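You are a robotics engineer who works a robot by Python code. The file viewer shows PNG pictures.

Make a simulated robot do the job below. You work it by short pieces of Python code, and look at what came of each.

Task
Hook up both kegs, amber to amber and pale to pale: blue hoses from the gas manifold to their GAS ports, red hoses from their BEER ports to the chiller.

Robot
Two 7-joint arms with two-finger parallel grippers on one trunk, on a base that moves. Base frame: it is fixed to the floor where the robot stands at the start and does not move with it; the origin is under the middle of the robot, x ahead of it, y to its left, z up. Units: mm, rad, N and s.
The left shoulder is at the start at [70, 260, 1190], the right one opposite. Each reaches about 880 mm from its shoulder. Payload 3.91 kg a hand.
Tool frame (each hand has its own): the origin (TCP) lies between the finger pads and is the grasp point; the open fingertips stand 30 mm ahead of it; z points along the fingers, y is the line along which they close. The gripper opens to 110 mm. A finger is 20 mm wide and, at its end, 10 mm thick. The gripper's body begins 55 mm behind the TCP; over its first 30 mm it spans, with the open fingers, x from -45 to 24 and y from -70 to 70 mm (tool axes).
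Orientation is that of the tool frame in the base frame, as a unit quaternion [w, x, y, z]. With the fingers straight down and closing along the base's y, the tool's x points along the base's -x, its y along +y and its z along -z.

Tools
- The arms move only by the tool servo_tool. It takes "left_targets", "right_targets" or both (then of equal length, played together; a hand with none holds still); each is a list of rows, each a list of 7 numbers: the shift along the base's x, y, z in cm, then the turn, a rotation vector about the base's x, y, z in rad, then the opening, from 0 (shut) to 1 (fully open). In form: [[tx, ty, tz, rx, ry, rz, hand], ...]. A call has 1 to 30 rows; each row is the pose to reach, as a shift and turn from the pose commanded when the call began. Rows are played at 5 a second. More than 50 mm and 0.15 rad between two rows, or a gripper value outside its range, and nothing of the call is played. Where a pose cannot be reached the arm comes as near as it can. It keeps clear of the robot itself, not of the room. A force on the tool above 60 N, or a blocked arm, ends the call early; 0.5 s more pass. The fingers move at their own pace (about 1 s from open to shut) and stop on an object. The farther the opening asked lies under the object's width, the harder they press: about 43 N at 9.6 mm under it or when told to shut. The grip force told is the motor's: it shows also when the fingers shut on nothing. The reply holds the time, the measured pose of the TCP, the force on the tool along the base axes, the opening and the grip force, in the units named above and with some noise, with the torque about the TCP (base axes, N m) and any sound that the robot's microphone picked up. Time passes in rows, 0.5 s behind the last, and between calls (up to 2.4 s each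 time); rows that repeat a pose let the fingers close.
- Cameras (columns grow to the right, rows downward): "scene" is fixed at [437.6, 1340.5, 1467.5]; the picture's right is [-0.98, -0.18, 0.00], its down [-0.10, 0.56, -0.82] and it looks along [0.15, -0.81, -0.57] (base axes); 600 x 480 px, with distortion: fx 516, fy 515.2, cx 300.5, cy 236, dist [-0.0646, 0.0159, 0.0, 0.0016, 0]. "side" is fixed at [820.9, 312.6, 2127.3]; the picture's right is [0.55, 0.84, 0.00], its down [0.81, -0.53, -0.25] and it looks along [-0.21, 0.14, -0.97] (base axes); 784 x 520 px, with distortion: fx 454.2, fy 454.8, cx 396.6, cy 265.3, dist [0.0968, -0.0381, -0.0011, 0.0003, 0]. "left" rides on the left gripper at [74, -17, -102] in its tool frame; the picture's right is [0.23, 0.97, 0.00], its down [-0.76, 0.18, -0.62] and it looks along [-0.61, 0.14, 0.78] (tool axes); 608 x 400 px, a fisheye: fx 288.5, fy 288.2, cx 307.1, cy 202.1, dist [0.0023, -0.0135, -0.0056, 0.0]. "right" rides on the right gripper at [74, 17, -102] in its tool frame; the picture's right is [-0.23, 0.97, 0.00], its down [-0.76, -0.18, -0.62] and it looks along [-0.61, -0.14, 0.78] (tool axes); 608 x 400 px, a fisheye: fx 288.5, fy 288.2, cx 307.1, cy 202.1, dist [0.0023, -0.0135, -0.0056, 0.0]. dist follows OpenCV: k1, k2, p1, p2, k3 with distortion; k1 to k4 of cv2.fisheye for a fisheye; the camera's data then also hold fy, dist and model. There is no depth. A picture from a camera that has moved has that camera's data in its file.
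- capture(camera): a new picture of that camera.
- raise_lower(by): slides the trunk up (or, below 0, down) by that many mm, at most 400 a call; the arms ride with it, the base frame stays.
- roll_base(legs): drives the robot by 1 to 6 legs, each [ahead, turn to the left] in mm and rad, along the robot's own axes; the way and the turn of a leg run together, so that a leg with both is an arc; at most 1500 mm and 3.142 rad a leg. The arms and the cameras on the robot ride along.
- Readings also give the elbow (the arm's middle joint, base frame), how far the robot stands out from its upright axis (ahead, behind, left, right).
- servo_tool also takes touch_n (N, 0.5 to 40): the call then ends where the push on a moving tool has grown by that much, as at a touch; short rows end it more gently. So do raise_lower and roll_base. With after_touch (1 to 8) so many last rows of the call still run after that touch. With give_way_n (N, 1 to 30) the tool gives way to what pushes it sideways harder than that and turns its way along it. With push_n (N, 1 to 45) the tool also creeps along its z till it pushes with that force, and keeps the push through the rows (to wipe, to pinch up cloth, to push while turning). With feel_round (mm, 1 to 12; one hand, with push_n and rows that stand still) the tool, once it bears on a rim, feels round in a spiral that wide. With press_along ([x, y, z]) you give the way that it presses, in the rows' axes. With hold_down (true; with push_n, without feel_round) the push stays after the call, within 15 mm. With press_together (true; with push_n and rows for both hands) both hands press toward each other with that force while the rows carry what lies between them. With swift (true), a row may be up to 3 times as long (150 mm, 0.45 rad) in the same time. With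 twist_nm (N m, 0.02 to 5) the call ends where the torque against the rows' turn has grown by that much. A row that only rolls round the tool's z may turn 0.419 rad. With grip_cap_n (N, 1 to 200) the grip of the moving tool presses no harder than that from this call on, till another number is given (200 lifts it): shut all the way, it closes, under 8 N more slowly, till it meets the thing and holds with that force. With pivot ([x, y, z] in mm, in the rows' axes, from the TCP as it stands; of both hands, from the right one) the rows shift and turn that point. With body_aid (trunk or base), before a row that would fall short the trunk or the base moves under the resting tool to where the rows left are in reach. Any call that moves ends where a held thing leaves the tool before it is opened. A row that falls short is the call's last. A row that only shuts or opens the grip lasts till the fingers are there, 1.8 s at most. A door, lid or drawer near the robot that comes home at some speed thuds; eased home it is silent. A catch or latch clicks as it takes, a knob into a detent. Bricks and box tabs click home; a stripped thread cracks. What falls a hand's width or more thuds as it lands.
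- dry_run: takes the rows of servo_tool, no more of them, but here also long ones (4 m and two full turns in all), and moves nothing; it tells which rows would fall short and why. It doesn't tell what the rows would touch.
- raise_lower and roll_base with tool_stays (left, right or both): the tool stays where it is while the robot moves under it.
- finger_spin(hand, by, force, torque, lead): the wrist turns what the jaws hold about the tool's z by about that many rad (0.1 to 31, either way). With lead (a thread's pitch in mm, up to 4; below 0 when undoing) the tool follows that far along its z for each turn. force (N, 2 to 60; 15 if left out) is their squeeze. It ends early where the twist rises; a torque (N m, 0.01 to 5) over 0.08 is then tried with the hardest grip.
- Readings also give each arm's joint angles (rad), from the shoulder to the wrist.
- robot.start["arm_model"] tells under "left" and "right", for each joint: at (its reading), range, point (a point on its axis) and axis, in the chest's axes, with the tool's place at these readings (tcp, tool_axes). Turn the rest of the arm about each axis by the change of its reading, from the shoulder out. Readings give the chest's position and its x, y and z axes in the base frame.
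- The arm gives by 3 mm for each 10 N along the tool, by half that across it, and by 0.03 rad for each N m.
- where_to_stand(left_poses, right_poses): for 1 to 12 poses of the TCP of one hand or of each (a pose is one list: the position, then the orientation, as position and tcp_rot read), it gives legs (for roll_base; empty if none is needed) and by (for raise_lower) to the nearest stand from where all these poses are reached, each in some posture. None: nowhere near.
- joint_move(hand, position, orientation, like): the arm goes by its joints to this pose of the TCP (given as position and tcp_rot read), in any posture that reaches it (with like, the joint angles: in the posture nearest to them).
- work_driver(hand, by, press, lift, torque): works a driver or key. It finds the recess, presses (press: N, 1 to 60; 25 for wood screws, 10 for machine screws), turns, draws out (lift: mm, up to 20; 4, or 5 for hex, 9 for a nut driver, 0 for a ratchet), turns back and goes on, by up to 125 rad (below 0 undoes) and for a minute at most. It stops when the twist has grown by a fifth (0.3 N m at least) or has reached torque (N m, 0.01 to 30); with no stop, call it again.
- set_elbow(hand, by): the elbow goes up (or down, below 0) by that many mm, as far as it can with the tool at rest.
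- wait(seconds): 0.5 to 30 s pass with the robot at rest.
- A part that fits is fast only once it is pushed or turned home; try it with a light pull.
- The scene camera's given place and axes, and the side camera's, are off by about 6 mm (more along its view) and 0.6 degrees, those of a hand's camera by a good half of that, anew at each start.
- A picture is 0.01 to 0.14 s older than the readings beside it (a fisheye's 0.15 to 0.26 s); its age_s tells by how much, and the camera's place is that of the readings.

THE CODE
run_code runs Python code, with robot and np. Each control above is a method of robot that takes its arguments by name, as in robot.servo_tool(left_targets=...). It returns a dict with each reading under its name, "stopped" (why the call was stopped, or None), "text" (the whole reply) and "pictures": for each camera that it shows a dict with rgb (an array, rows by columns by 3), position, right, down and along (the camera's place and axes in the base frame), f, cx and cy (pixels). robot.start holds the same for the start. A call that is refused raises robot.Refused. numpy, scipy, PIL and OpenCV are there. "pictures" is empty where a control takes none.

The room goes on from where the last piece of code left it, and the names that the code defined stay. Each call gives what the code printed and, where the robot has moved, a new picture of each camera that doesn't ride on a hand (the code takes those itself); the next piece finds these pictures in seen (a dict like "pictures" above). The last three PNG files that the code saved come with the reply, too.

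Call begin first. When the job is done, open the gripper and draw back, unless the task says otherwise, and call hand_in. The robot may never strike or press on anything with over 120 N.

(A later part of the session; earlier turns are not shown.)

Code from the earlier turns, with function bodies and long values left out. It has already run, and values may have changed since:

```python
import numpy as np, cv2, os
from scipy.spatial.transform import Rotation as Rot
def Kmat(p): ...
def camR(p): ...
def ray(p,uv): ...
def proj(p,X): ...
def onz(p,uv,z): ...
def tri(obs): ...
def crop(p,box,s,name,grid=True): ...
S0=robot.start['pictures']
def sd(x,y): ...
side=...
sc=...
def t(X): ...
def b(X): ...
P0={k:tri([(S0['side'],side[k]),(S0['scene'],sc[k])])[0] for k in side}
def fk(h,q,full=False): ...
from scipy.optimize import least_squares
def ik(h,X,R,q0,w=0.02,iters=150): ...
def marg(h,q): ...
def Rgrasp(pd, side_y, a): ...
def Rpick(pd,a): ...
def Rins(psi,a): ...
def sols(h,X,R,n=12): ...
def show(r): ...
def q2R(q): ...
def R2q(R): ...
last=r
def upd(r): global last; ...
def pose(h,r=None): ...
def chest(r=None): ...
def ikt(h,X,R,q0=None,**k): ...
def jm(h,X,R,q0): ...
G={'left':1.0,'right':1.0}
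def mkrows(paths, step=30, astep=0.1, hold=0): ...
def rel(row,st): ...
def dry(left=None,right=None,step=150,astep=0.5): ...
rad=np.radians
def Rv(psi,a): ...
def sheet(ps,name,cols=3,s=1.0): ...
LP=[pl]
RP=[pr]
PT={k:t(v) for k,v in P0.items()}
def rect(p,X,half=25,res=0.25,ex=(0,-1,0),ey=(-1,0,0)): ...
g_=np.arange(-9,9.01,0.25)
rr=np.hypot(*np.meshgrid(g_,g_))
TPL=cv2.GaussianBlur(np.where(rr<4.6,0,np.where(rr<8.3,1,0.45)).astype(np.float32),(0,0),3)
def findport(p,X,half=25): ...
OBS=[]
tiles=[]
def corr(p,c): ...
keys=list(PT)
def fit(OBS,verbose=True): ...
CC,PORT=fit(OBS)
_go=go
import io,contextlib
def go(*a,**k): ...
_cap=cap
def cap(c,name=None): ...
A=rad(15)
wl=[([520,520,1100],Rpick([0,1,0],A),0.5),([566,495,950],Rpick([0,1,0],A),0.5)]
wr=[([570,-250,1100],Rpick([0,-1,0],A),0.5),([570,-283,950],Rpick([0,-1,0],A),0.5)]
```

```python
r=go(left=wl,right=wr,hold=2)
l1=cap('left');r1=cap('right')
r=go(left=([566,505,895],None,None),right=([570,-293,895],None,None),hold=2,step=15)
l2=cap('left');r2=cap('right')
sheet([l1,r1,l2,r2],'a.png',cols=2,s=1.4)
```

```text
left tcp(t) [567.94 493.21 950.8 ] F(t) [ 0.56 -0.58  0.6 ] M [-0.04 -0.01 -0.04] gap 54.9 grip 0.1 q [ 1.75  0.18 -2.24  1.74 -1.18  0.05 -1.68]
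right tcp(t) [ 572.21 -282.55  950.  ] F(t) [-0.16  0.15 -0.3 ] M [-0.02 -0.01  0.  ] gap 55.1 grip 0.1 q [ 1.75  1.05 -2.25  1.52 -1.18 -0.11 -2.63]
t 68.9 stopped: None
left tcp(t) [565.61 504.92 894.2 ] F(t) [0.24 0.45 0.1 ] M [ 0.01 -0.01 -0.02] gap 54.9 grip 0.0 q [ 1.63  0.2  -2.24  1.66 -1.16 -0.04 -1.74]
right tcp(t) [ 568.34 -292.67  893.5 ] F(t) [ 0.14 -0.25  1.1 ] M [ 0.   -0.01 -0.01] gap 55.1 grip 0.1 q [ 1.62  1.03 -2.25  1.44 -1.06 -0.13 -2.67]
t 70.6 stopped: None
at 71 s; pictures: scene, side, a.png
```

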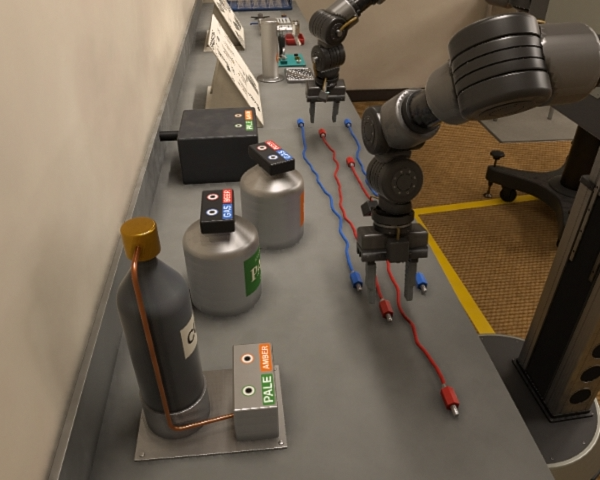

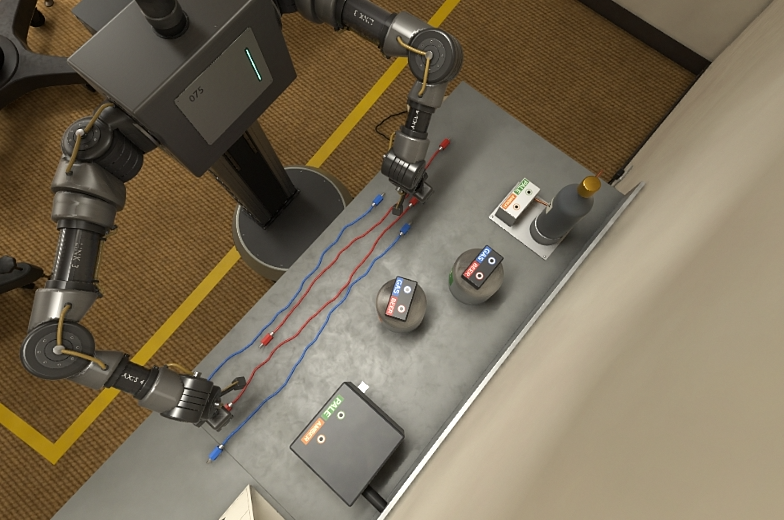

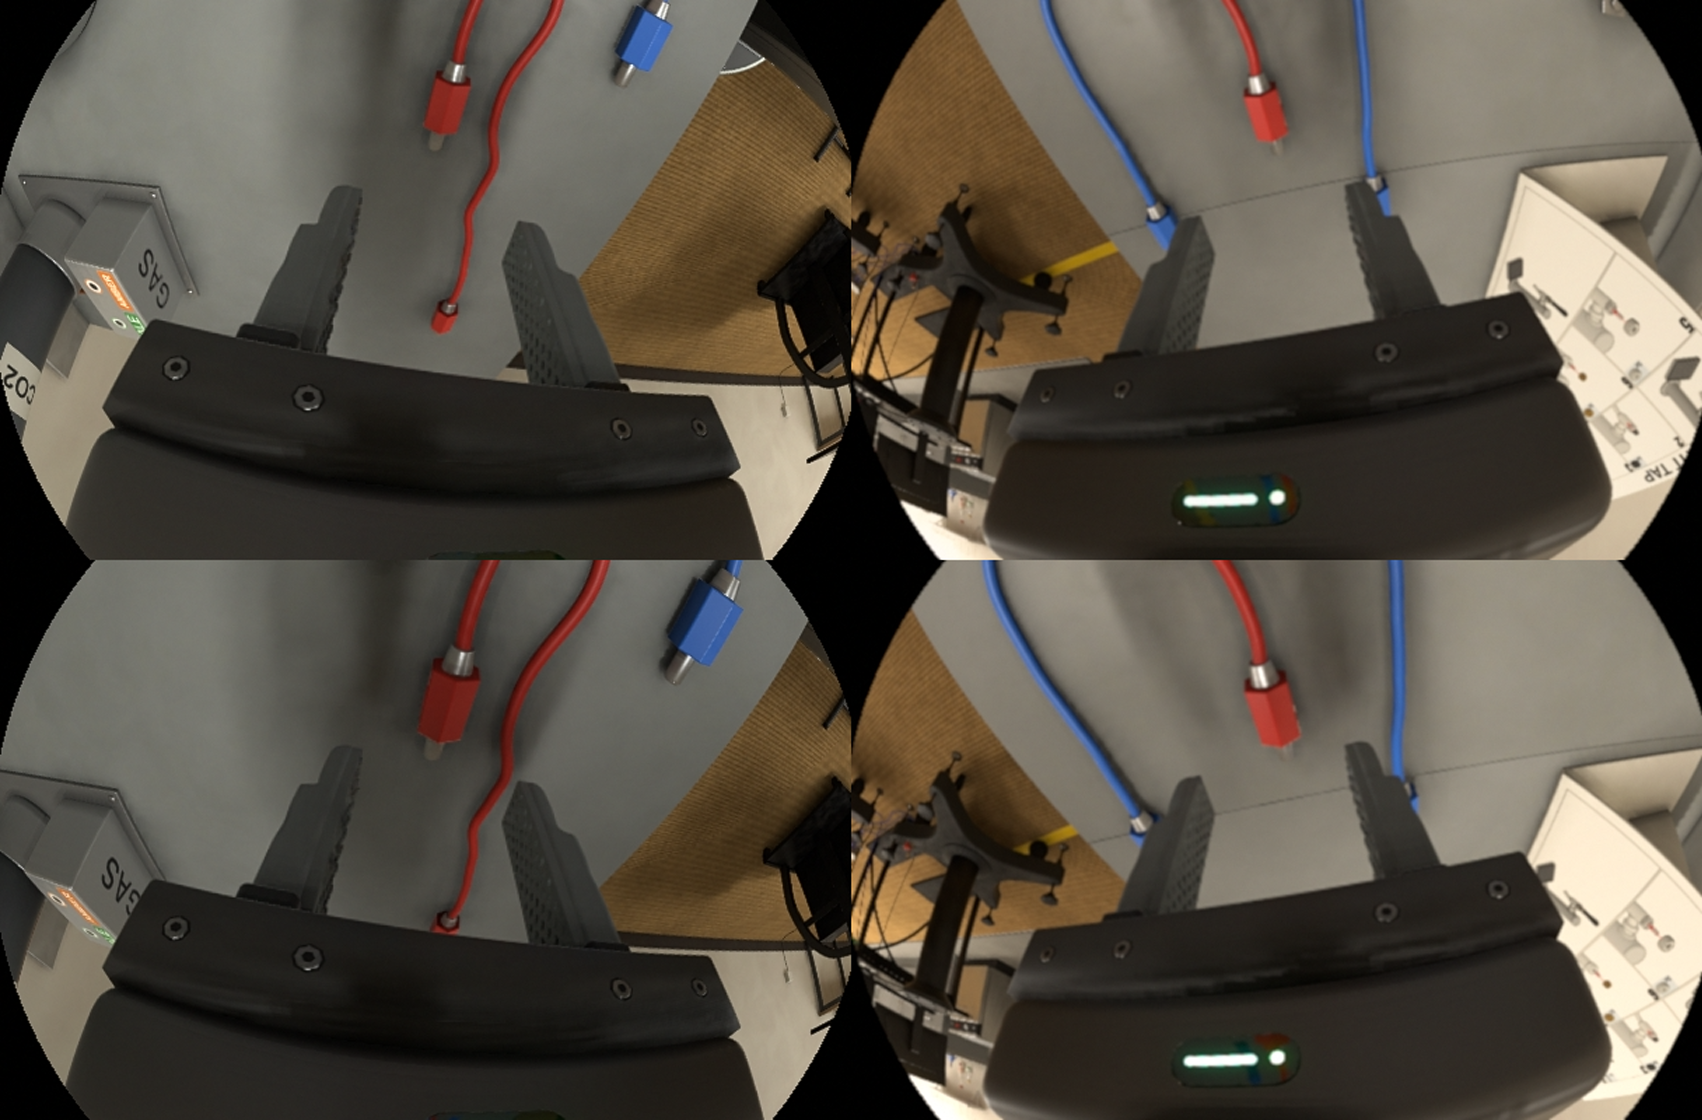

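```python
sheet([crop(l1,(280,25,360,125),8,None),crop(l2,(280,50,360,150),8,None),crop(l2,(460,0,545,100),8,None),crop(r1,(255,30,335,130),8,None),crop(r2,(260,55,340,155),8,None),crop(l1,(420,0,500,100),8,None)],'a.png')
```

```text
at 71 s; pictures: none, as the robot has not moved
```

View /workdir/runs/start0/a.png

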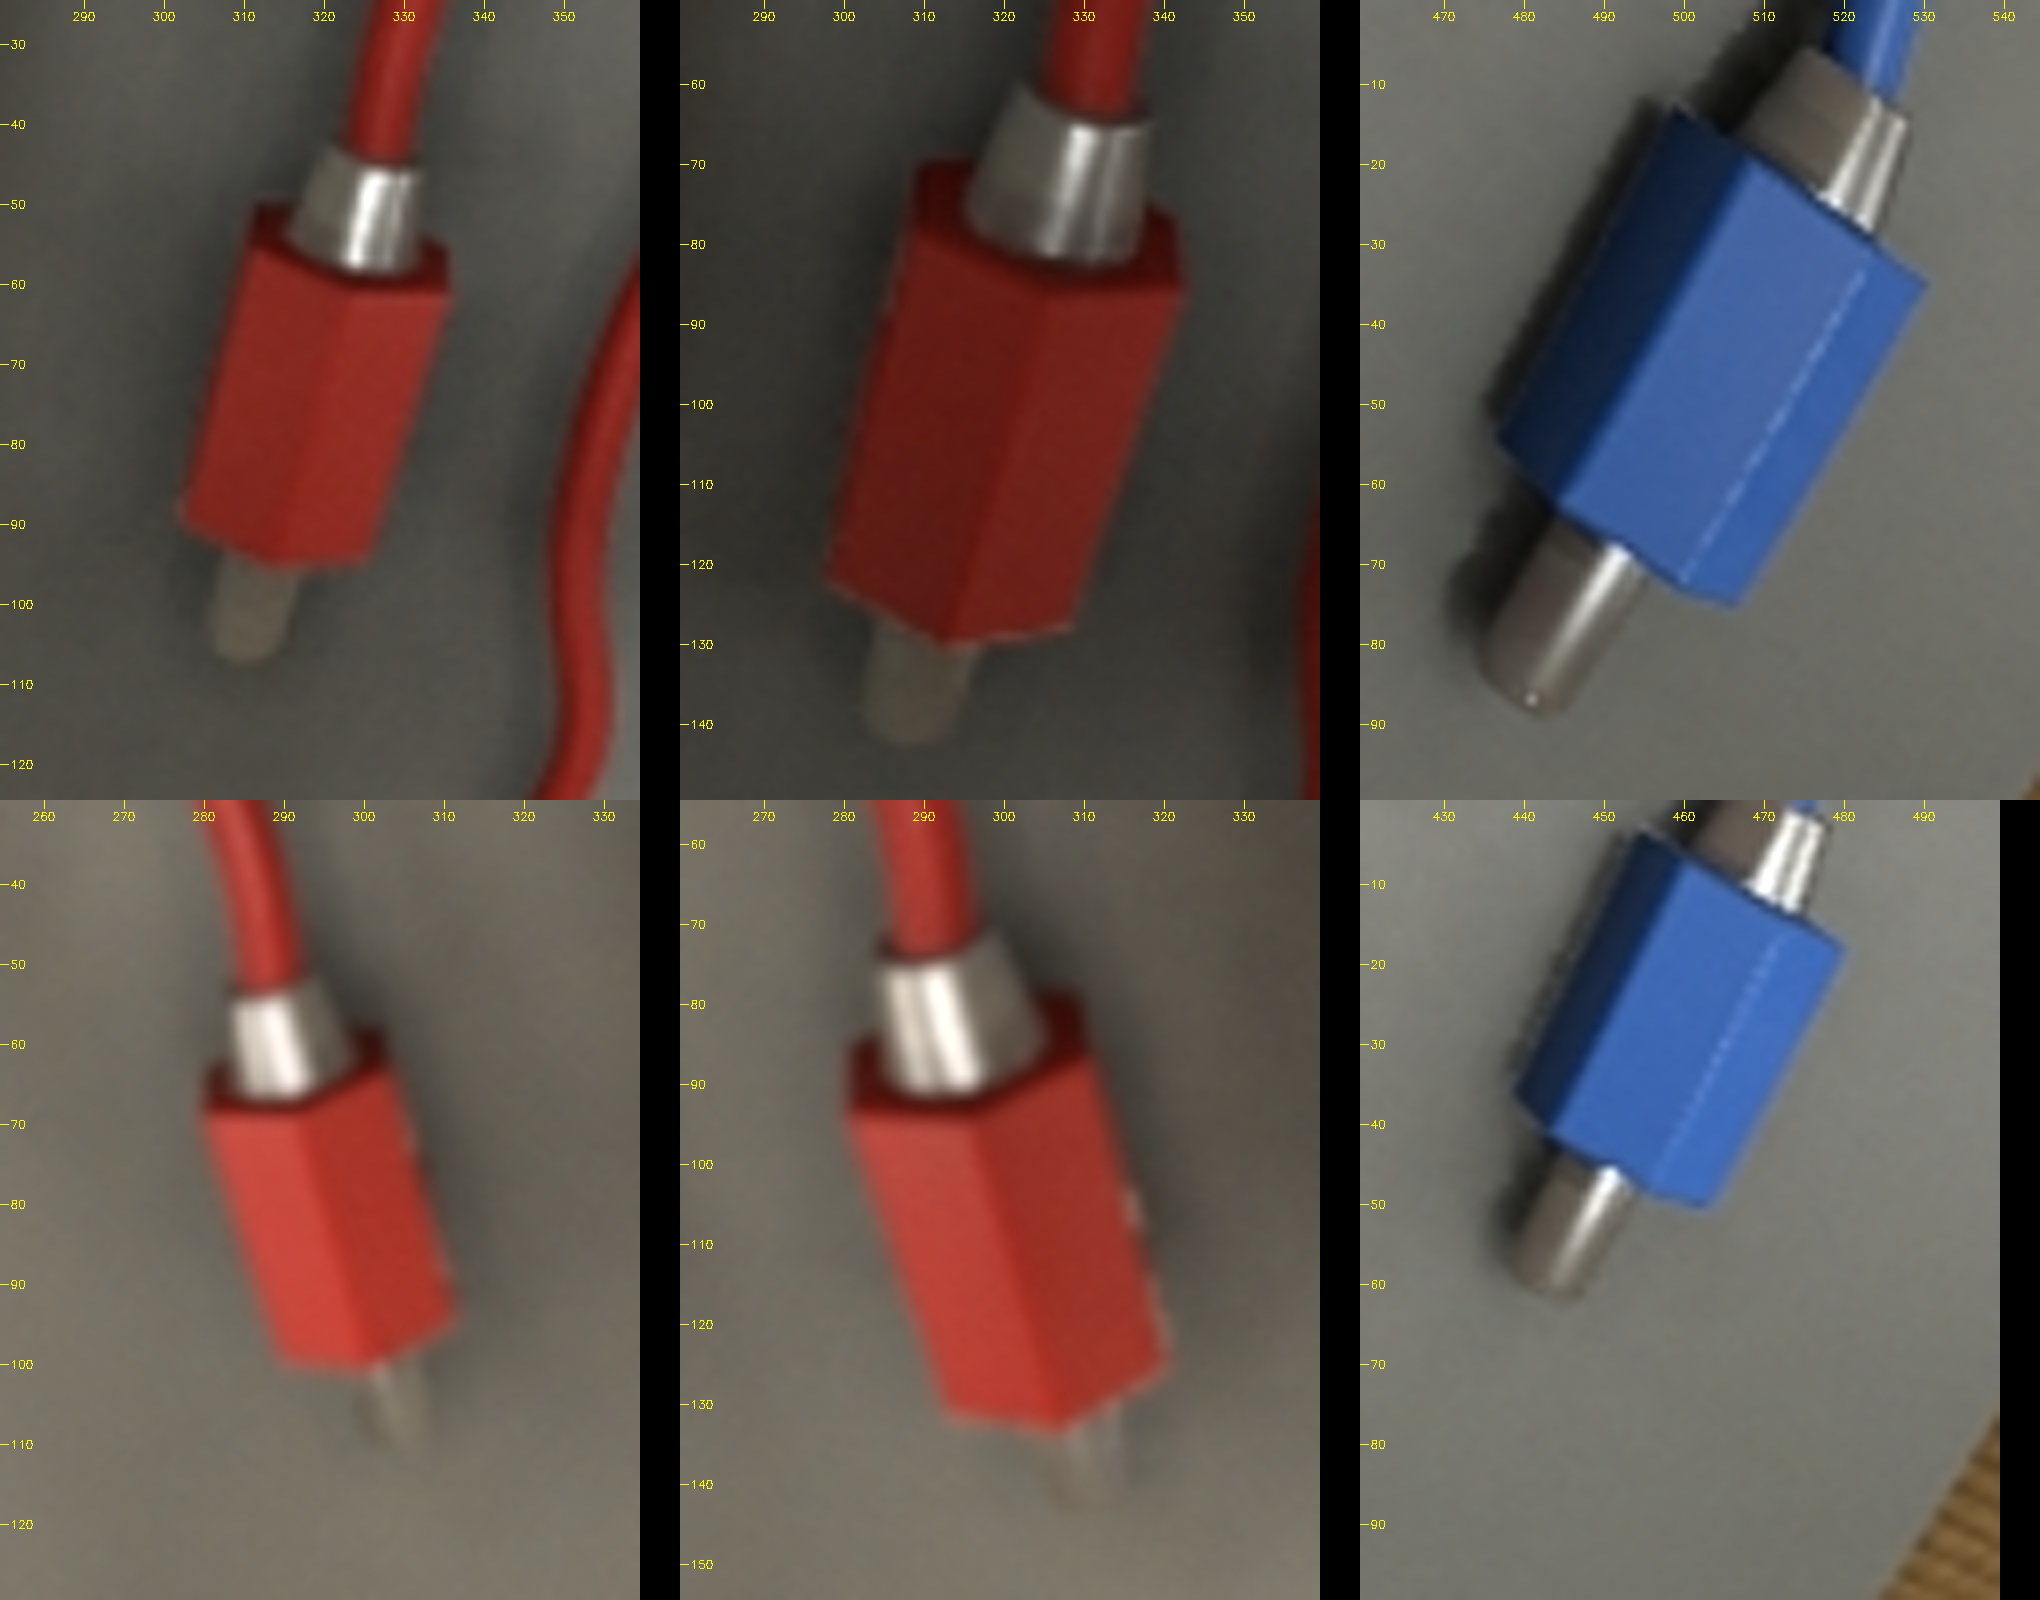

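```python
r=go(left=([620,520,905],None,None),right=([520,-305,905],None,None),hold=2,step=15)
l3=cap('left');r3=cap('right')
r=go(left=([566,505,895],None,None),right=([570,-293,895],None,None),hold=2,step=15)
a_=proj(l3,[566,500,834])[0];b_=proj(r3,[570,-288,834])[0]
bl=(int(a_[0])-45,int(a_[1])-50);br=(int(b_[0])-45,int(b_[1])-50);print(bl,br)
sheet([crop(l3,(bl[0],bl[1],bl[0]+90,bl[1]+100),8,None),crop(r3,(br[0],br[1],br[0]+90,br[1]+100),8,None)],'a.png',cols=2)
```

```text
left tcp(t) [618.6  519.94 903.9 ] F(t) [-0.94 -0.35  0.  ] M [-0.01  0.03  0.03] gap 54.9 grip 0.0 q [ 1.63  0.18 -2.27  1.44 -1.14  0.06 -1.92]
right tcp(t) [ 520.88 -307.63  905.5 ] F(t) [ 0.41 -0.74  0.6 ] M [ 0.01  0.   -0.02] gap 55.1 grip 0.0 q [ 1.61  1.19 -2.15  1.59 -1.13 -0.23 -2.69]
t 72.1 stopped: None
left tcp(t) [564.54 506.27 894.5 ] F(t) [-0.22 -0.77  0.5 ] M [0.   0.02 0.02] gap 54.9 grip 0.1 q [ 1.61  0.2  -2.24  1.65 -1.17 -0.05 -1.74]
right tcp(t) [ 570.33 -292.62  894.7 ] F(t) [-0.77  0.22  0.4 ] M [-0.02  0.   -0.03] gap 55.1 grip 0.0 q [ 1.55  1.04 -2.13  1.41 -1.11 -0.16 -2.7 ]
t 73.5 stopped: None
(361, 50) (322, 14)
at 73 s; pictures: scene, side, a.png
```

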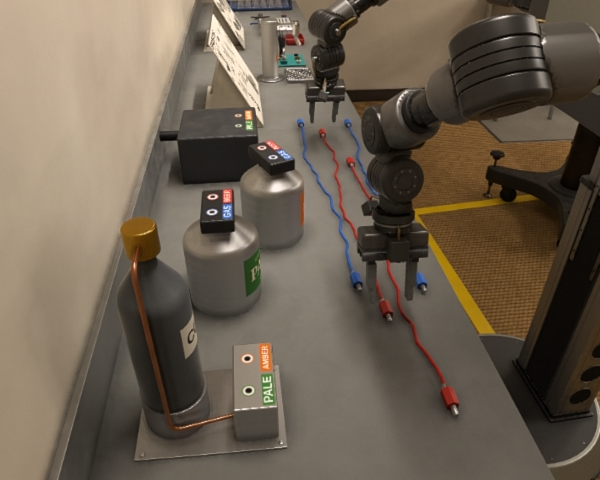

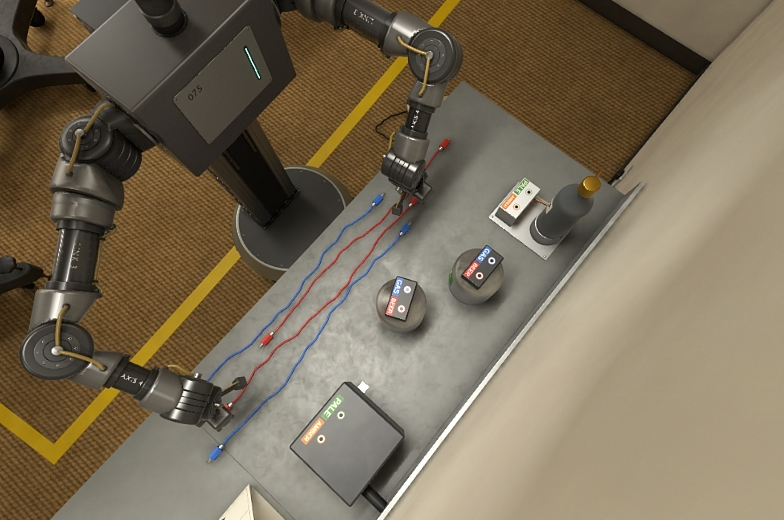

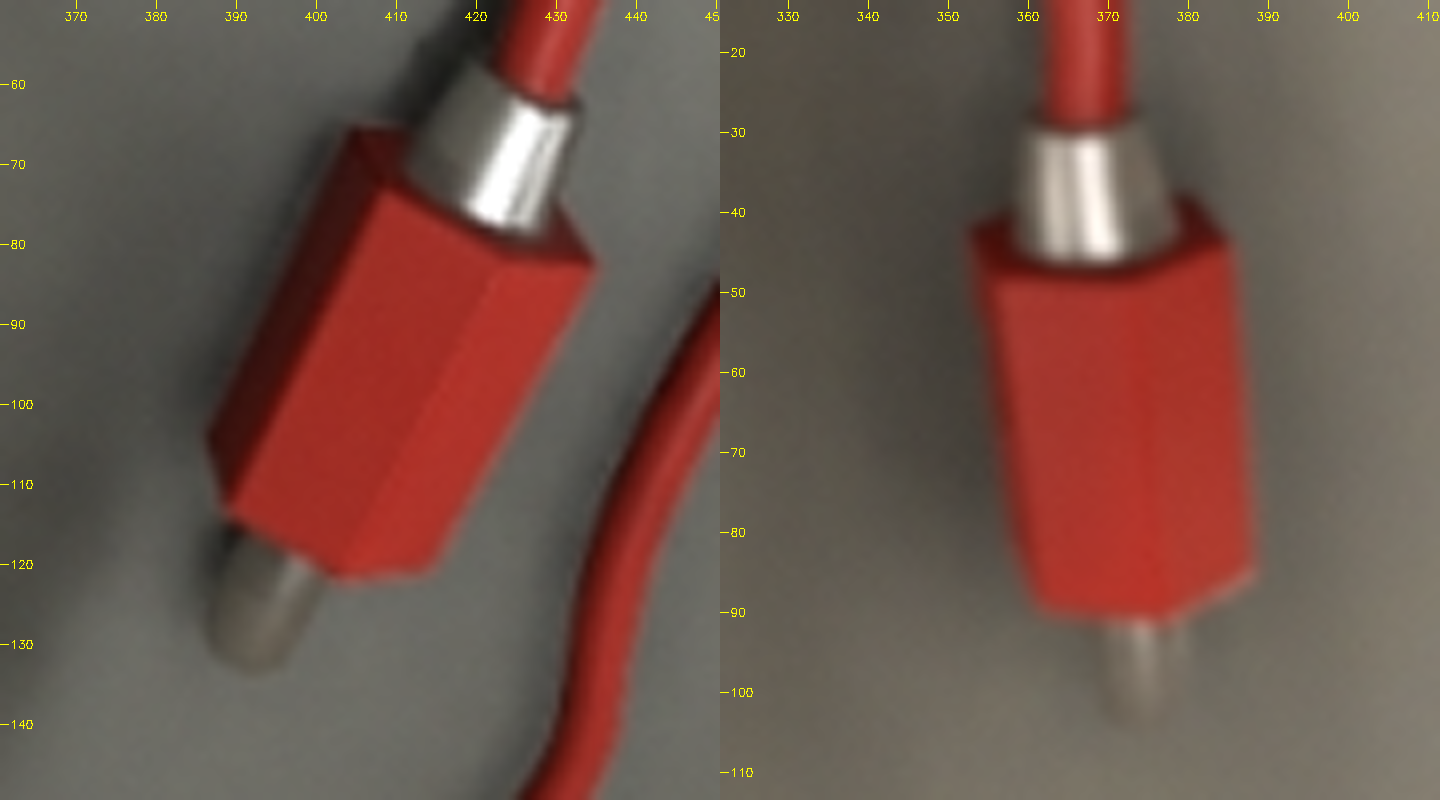

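```python
def px(o,X,Y,ox=0,oy=0,s=8): return np.array([o[0]+(X-ox+.5)/s-.5,o[1]+(Y-oy+.5)/s-.5])
names=['bt','bl','br','ft','fl','fr']
a1=[px((280,25),*v) for v in [(348,291),(251,244),(450,293),(275,568),(179,521),(369,560)]]
a2=[px((280,50),*v,ox=680) for v in [(1043,291),(914,231),(1186,288),(945,649),(825,581),(1074,628)]]
a3=[px(bl,*v) for v in [(506,258),(386,188),(599,267),(340,585),(225,513),(432,571)]]
c1=[px((255,30),*v,oy=800) for v in [(298,1113),(202,1110),(388,1064),(364,1374),(284,1364),(459,1326)]]
c2=[px((260,55),*v,ox=680,oy=800) for v in [(972,1115),(846,1110),(1090,1058),(1058,1433),(948,1414),(1173,1370)]]
c3=[px(br,*v,ox=720) for v in [(1133,283),(996,278),(1229,240),(1160,625),(1042,610),(1258,570)]]
for ps,aa in (((l1,l2,l3),(a1,a2,a3)),((r1,r2,r3),(c1,c2,c3))):
    for i,n in enumerate(names):
        X,e=tri([(p,a[i]) for p,a in zip(ps,aa)]);print(n,X,np.abs(e).max())
print('tip',tri([(l1,px((280,25),246,640)),(l2,px((280,50),909,718,ox=680)),(l3,px(bl,254,645))]))
print('tipb',tri([(l2,px((460,0),1522,680,ox=1360)),(l1,px((420,0),1550,1275,ox=1360,oy=800))]),onz(l2,px((460,0),1515,695,ox=1360),835),onz(l2,px((460,0),1685,580,ox=1360),846))
# calibrate the fixed cameras with the ports
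def totab(p):
    p=dict(p)
    for k in ('position','right','down','along'):p[k]=t(p[k])
    return p
for cam,d in (('side',side),('scene',sc)):
    p=totab(S0[cam]);ob=[]
    for k in keys:
        X=onz(p,d[k],PORT[k][2]);f=findport(p,X,half=14)
        ob.append((k,f[0] if f[1]>.55 else np.array(d[k],float)))
    s=least_squares(lambda x:np.r_[np.ravel([(proj(corr(p,x*[1,1,1,.001,.001,.001]),PORT[k])[0]-uv)/.3 for k,uv in ob]),x/[6,6,10,10,10,10]],np.zeros(6))
    CC[cam]=s.x*[1,1,1,.001,.001,.001];print(cam,s.x,s.fun[:16]*.3)
SD0=corr(totab(S0['side']),CC['side']);SC0=corr(totab(S0['scene']),CC['scene'])
for n,a,b_ in zip(['R1l','B1l','R2l','B2l','R1r','B1r','R2r','B2r'],[sd(884,132),sd(684,298),sd(794,300),sd(767,386),sd(350,719),sd(94,927),sd(225,932),sd(197,1060)],[(450,400),(420,281),(386,309),(357,280),(351,162),(348,123),(323,133),(301,123)]):
    print(n,tri([(SD0,a),(SC0,b_)]))
```

```text
bt [565.88 481.14 842.28] 0.7
bl [574.53 480.66 838.54] 0.7
br [556.6  481.02 837.66] 0.8
ft [565.16 511.08 842.3 ] 0.6
fl [574.4  510.54 838.02] 0.9
fr [556.06 510.64 837.34] 0.9
bt [ 573.47 -274.97  840.16] 0.4
bl [ 564.37 -274.7   835.67] 0.7
br [ 582.23 -274.82  835.29] 1.1
ft [ 572.81 -304.29  841.6 ] 0.2
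fl [ 564.43 -304.39  836.26] 0.6
fr [ 582.56 -304.51  836.07] 0.6
tip (array([565.1 , 524.55, 834.32]), [array([ 0.6, -0.6]), array([-0.5,  0.1]), array([-0.2,  0.6])])
tipb (array([480.81, 454.78, 832.1 ]), [array([-0.2,  0.3]), array([ 0.2, -0.3])]) [482.8  454.92 835.  ] [484.17 438.16 846.  ]
side [-0.8   4.51  1.81 -0.99 -7.78 -4.86] [ 0.    0.01 -0.14 -0.15  0.11  0.03  0.06  0.01 -0.01  0.12 -0.02  0.11  0.04 -0.12 -0.07 -0.01]
scene [ 0.18 -1.85 -5.53 -2.92  5.85 -8.85] [-0.29 -0.1   0.11  0.11  0.22  0.33  0.21  0.09  0.1   0.81 -0.31 -1.94  0.05  0.85 -0.09 -0.15]
R1l (array([513.27, 703.65, 831.84]), [array([-0.2, -0.3]), array([-0.6,  0.1])])
B1l (array([478.28, 429.11, 835.68]), [array([-0.1, -0.1]), array([-0.2,  0. ])])
R2l (array([563.37, 500.15, 835.23]), [array([-0.2, -0.2]), array([-0.5,  0.1])])
B2l (array([600.73, 413.43, 834.35]), [array([-0.5, -0.5]), array([-1. ,  0.2])])
R1r (array([518.87, -88.82, 834.06]), [array([-0.5, -0.5]), array([-0.7,  0.1])])
B1r (array([ 477.89, -361.33,  834.99]), [array([-0.6, -0.6]), array([-0.7,  0.1])])
R2r (array([ 568.23, -291.47,  833.89]), [array([-0.6, -0.6]), array([-0.7,  0.1])])
B2r (array([ 626.77, -378.65,  832.74]), [array([-0.6, -0.6]), array([-0.6,  0.1])])
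at 73 s; pictures: none, as the robot has not moved
```

```python
def meas(n=3):
    global last
    rs=[robot.wait(seconds=0.5) for i in range(n)];r=dict(rs[-1])
    for h in ('left','right'):
        for k in ('_position','_contact_force','_moment'):r[h+k]=np.mean([x[h+k] for x in rs],0)
        r[h+'_tcp_rot']=R2q(Rot.from_matrix([q2R(x[h+'_tcp_rot']) for x in rs]).mean().as_matrix())
    last=r;return r
def fine(left=None,right=None,n=2,tol=0.7,**k):
    for i in range(n):
        meas(3)
        tg={h:p for h,p in (('left',left),('right',right)) if p is not None}
        if all(np.linalg.norm(pose(h)[0]-p[0])<tol and np.linalg.norm(Rot.from_matrix(p[1]@pose(h)[1].T).as_rotvec())<0.006 for h,p in tg.items()) and all(p[2] in (None,G[h]) for h,p in tg.items()):break
        go(left=left,right=right,step=10,astep=0.05,hold=1,quiet=True,**k)
    else: meas(3)
    for h,p in tg.items():print('fine',h,pose(h)[0]-p[0],Rot.from_matrix(pose(h)[1]@p[1].T).as_rotvec()*1000)
print([onz(l2,uv,826) for uv in [(368,100),(362,125),(360,150)]])
PL=np.array([565.4,495.9,831.8]);dl=np.array([-0.015,1,0]);PR=np.array([573.3,-289.6,831]);dr=np.array([-0.005,-1,0])
def picktcp(P,d,z,back=8): 
    d=np.array(d,float)/np.linalg.norm(d);X=P-d*back;return np.array([X[0],X[1],z])
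gp=32/110
fine(left=(picktcp(PL,dl,878),Rpick(dl,A),gp),right=(picktcp(PR,dr,878),Rpick(dr,A),gp))
l4=cap('left');r4=cap('right')
r=go(left=(picktcp(PL,dl,848),None,None),step=2,touch_n=3);print(r['text'])
l5=cap('left')
sheet([l4,r4,l5],'a.png',cols=2,s=1.4)
```

```text
[array([536.88, 491.86, 826.  ]), array([533.96, 510.53, 826.  ]), array([527.9 , 530.97, 826.  ])]
fine left [-0.93  0.35 -0.8 ] [-2.6  -2.46 -4.4 ]
fine right [ 0.57 -0.12 -0.13] [-7.42  0.3  -0.8 ]
>> ["stopped in row 15 (left hand): the force on the tool changed by as much as was asked; the commanded pose now lies on the row's line, as far along as the tool got"]
!! off left [ 1.07 -0.76  3.7 ] 0.002
left tcp(t) [566.59 487.14 851.7 ] F(t) [-0.26 -0.55  0.2 ] M [0.   0.   0.01] gap 31.5 grip 0.2 q [ 1.49  0.15 -2.2   1.51 -1.18 -0.1  -1.78]
right tcp(t) [ 573.92 -281.69  877.8 ] F(t) [-0.43 -0.4   0.1 ] M [0.   0.04 0.  ] gap 32.5 grip 0.1 q [ 1.5   1.   -2.13  1.39 -1.08 -0.17 -2.67]
t 83.1 stopped: stopped in row 15 (left hand): the force on the tool changed by as much as was asked; the commanded pose now lies on the row's line, as far along as the tool got
t: 83.1
left_position: [408.3, 625.8, 851.7]
left_tcp_rot: [-0.077, 0.796, -0.591, -0.103]
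left_contact_force: [-0.1, -0.6, 0.2]
left_moment: [0.0, 0.0, 0.01]
left_finger_gap: 31.5
left_grip_force: 0.2
left_joint angles: [1.489, 0.155, -2.204, 1.513, -1.175, -0.105, -1.782]
left_elbow: [321.7, 712.3, 1249.2]
right_position: [629.7, -110.5, 877.8]
right_tcp_rot: [0.107, 0.597, 0.791, -0.081]
right_contact_force: [-0.3, -0.5, 0.1]
right_moment: [0.0, 0.04, 0.0]
right_finger_gap: 32.5
right_grip_force: 0.1
right_joint angles: [1.501, 1.002, -2.131, 1.386, -1.077, -0.171, -2.669]
right_elbow: [452.1, -149.9, 1268.9]
left joints allow a turn about the tool's z of: [1.396, -4.887]
trunk travel left (down, up): [-811.0, 129.0]
robot x, y, heading: [-6.5, 292.0, 0.326]
stands out: [558.0, 284.0, 370.0, 640.0]
chest position: [-6.1, 291.3, 1301.2]
chest axes: [[0.9479, 0.3185, -0.0002], [-0.3185, 0.9479, 0.0002], [0.0002, -0.0002, 1.0]]
stopped in row 15 (left hand): the force on the tool changed by as much as was asked; the commanded pose now lies on the row's line, as far along as the tool got
at 83 s; pictures: scene, side, a.png
```

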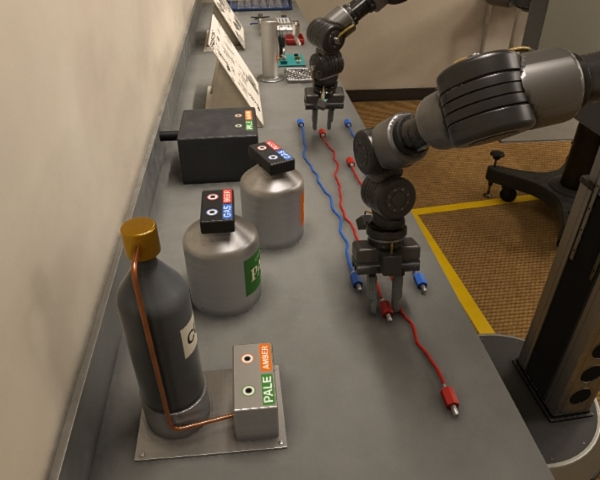

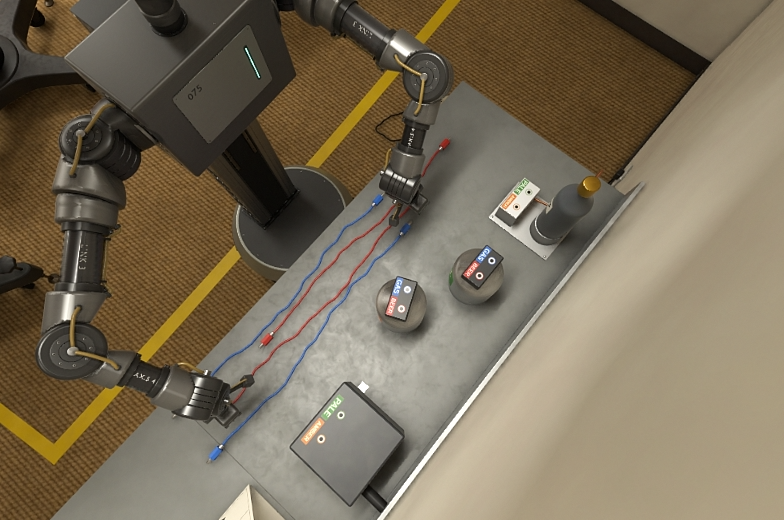

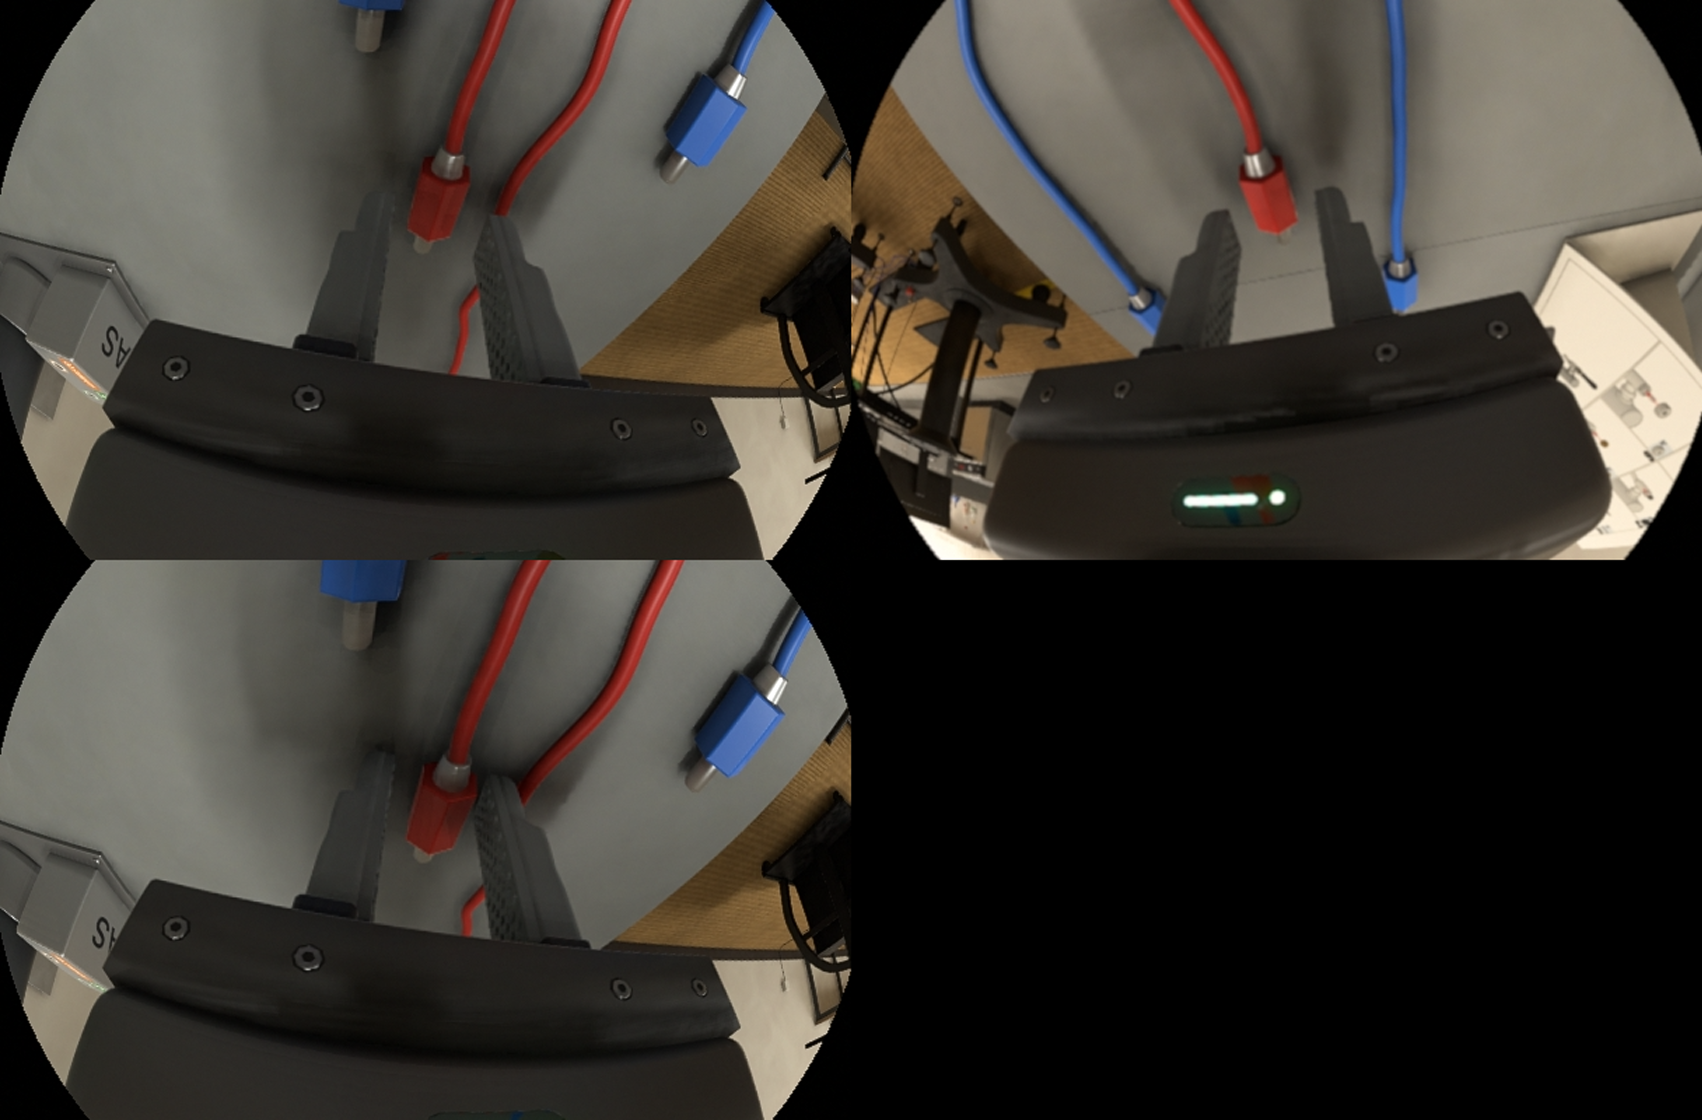

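```python
meas(2);zl=pose('left')[0][2]
r=go(right=(picktcp(PR,dr,848),None,None),step=2,touch_n=3,quiet=True);meas(2);zr=pose('right')[0][2];print(zl,zr)
fine(left=(picktcp(PL,dl,zl+1.3),Rpick(dl,A),gp),right=(picktcp(PR,dr,zr+1.3),Rpick(dr,A),gp),n=1)
r=go(left=(None,None,0),right=(None,None,0),hold=5)
meas(2);show(last)
GR={h:pose(h) for h in G}
l6=cap('left');r6=cap('right')
Xl,_=pose('left');Xr,_=pose('right')
r=go(left=(Xl+[0,-5,40],None,None),right=(Xr+[0,5,40],None,None),step=8,hold=2)
l7=cap('left');r7=cap('right')
sheet([crop(p,(250,100,370,240),4,None) for p in (l6,l7,r6,r7)],'a.png',cols=4)
```

```text
>> ["stopped in row 15 (right hand): the force on the tool changed by as much as was asked; the commanded pose now lies on the row's line, as far along as the tool got"]
!! off right [-1.04  0.8   3.6 ] 0.003
851.7 851.6
fine left [-0.5   0.64  0.2 ] [-2.6  -2.46 -4.4 ]
fine right [ 1.06 -0.96 -0.3 ] [ 3.81 -1.76 -4.03]
left tcp(t) [565.18 488.39 853.2 ] F(t) [ 0.63 -0.7   0.2 ] M [0.01 0.   0.02] gap 19.5 grip 43.0 q [ 1.49  0.16 -2.2   1.52 -1.18 -0.11 -1.78]
right tcp(t) [ 574.53 -282.8   852.5 ] F(t) [-0.35  0.94 -0.4 ] M [-0.02  0.02 -0.02] gap 19.3 grip 43.4 q [ 1.44  0.98 -2.13  1.32 -1.02 -0.15 -2.69]
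t 94.4 stopped: None
left tcp(t) [565.18 488.39 853.2 ] F(t) [-0.38  0.32 -0.1 ] M [-0.01 -0.03  0.  ] gap 19.5 grip 42.9 q [ 1.49  0.16 -2.2   1.52 -1.18 -0.11 -1.78]
right tcp(t) [ 574.56 -282.71  852.5 ] F(t) [-0.09 -0.13  0.1 ] M [ 0.01  0.   -0.01] gap 19.3 grip 43.3 q [ 1.44  0.98 -2.13  1.32 -1.01 -0.15 -2.69]
t 95.5 stopped: None
left tcp(t) [565.31 483.45 892.6 ] F(t) [-0.48  0.14  0.1 ] M [-0.02  0.01  0.  ] gap 19.5 grip 43.4 q [ 1.57  0.17 -2.16  1.61 -1.23 -0.07 -1.73]
right tcp(t) [ 575.39 -277.33  892.5 ] F(t) [-0.46 -0.49 -0.4 ] M [ 0.03 -0.01  0.03] gap 19.3 grip 43.4 q [ 1.53  1.02 -2.11  1.41 -1.12 -0.17 -2.66]
t 97.2 stopped: None
at 97 s; pictures: scene, side, a.png
```

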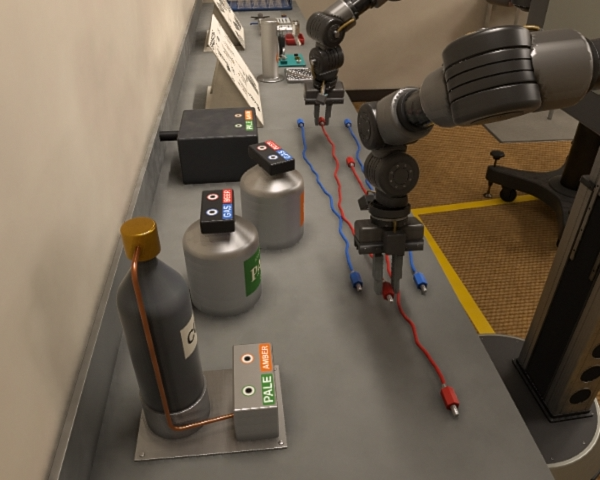

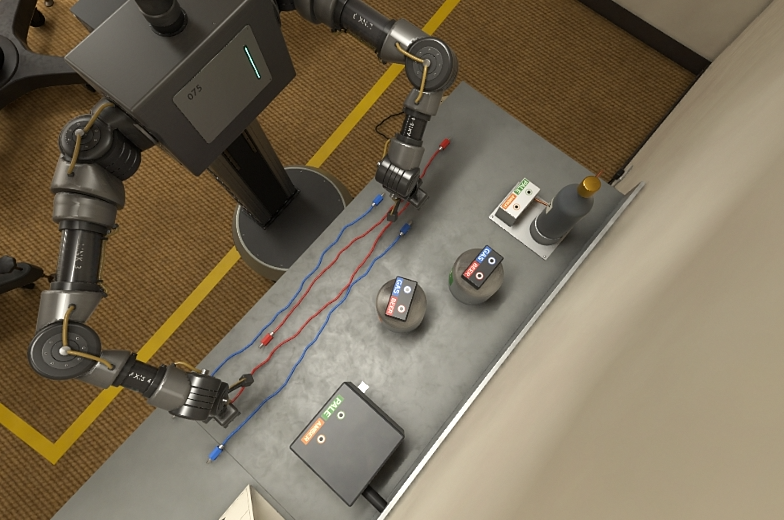

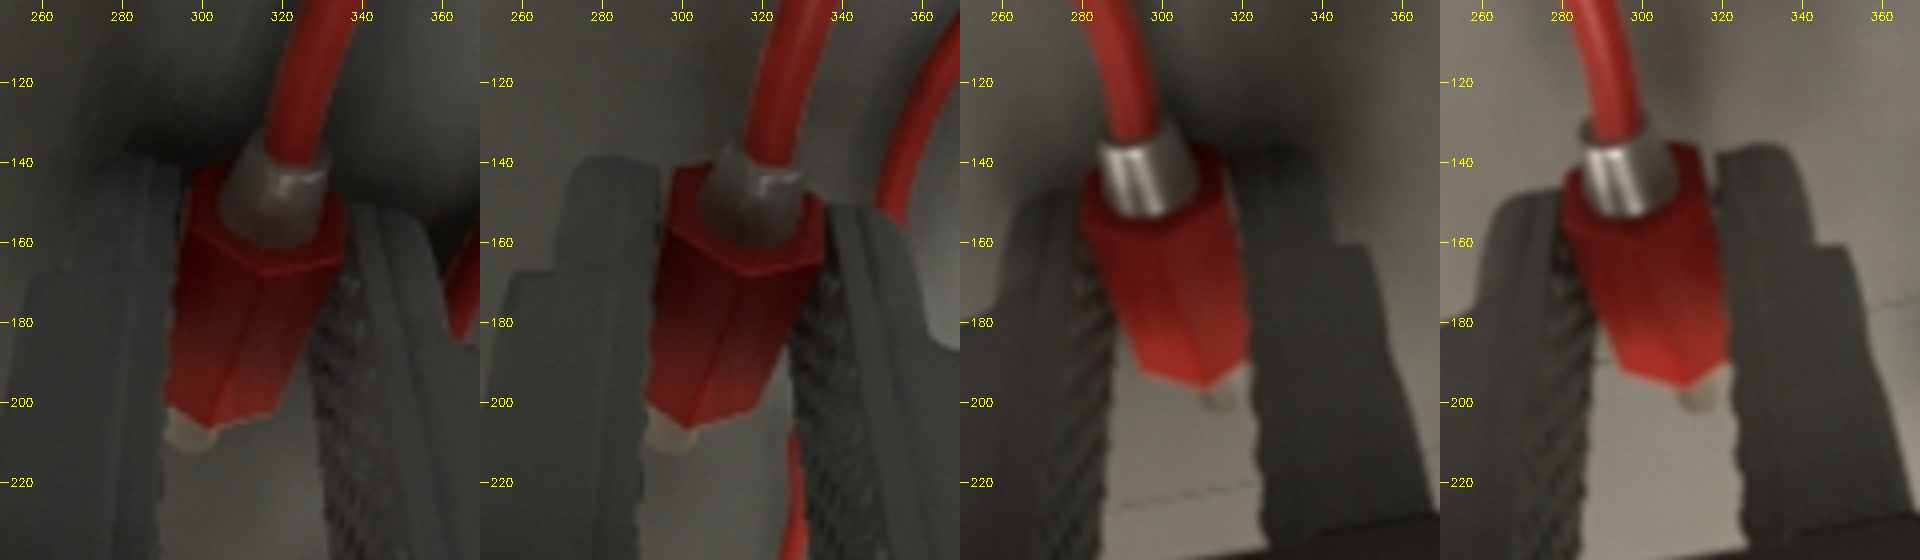

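```python
def inhand(h,P,d):
    X,R=GR[h];c=R.T@(np.array(P)-X);c[1]=0;dd=R.T@np.array(d,float);dd[1]=0;return c,dd/np.linalg.norm(dd)
IH={'left':inhand('left',[PL[0],PL[1],831.3],dl),'right':inhand('right',PR,dr)};print(IH)
wl=[([565,470,1000],None,None),([580,440,1150],Rins(rad(-35),A),None)]
wr=[([575,-262,1000],None,None),([590,-170,1150],Rins(rad(35),A),None)]
dry(left=wl,right=wr)
r=go(left=wl,right=wr,step=15,astep=0.07,hold=3)
l8=cap('left');r8=cap('right');sheet([l8,r8],'a.png',cols=2,s=1.4)
```

```text
{'left': (array([-1.65,  0.  , 23.09]), array([-0.97,  0.  ,  0.26])), 'right': (array([-1.16,  0.  , 22.55]), array([-0.97,  0.  ,  0.26]))}
every row is in reach
left tcp(t) [ 581.84  438.88 1150.4 ] F(t) [-0.41  0.74  0.  ] M [0.   0.02 0.04] gap 19.5 grip 43.1 q [ 1.31  0.96 -1.67  2.4   0.06 -0.81 -1.76]
right tcp(t) [ 590.18 -169.37 1150.  ] F(t) [ 0.55 -0.26 -0.1 ] M [-0.05  0.03  0.  ] gap 19.3 grip 42.7 q [ 1.73  1.7  -2.    2.01 -0.06  0.23 -1.78]
t 105.5 stopped: None
at 106 s; pictures: scene, side, a.png
```

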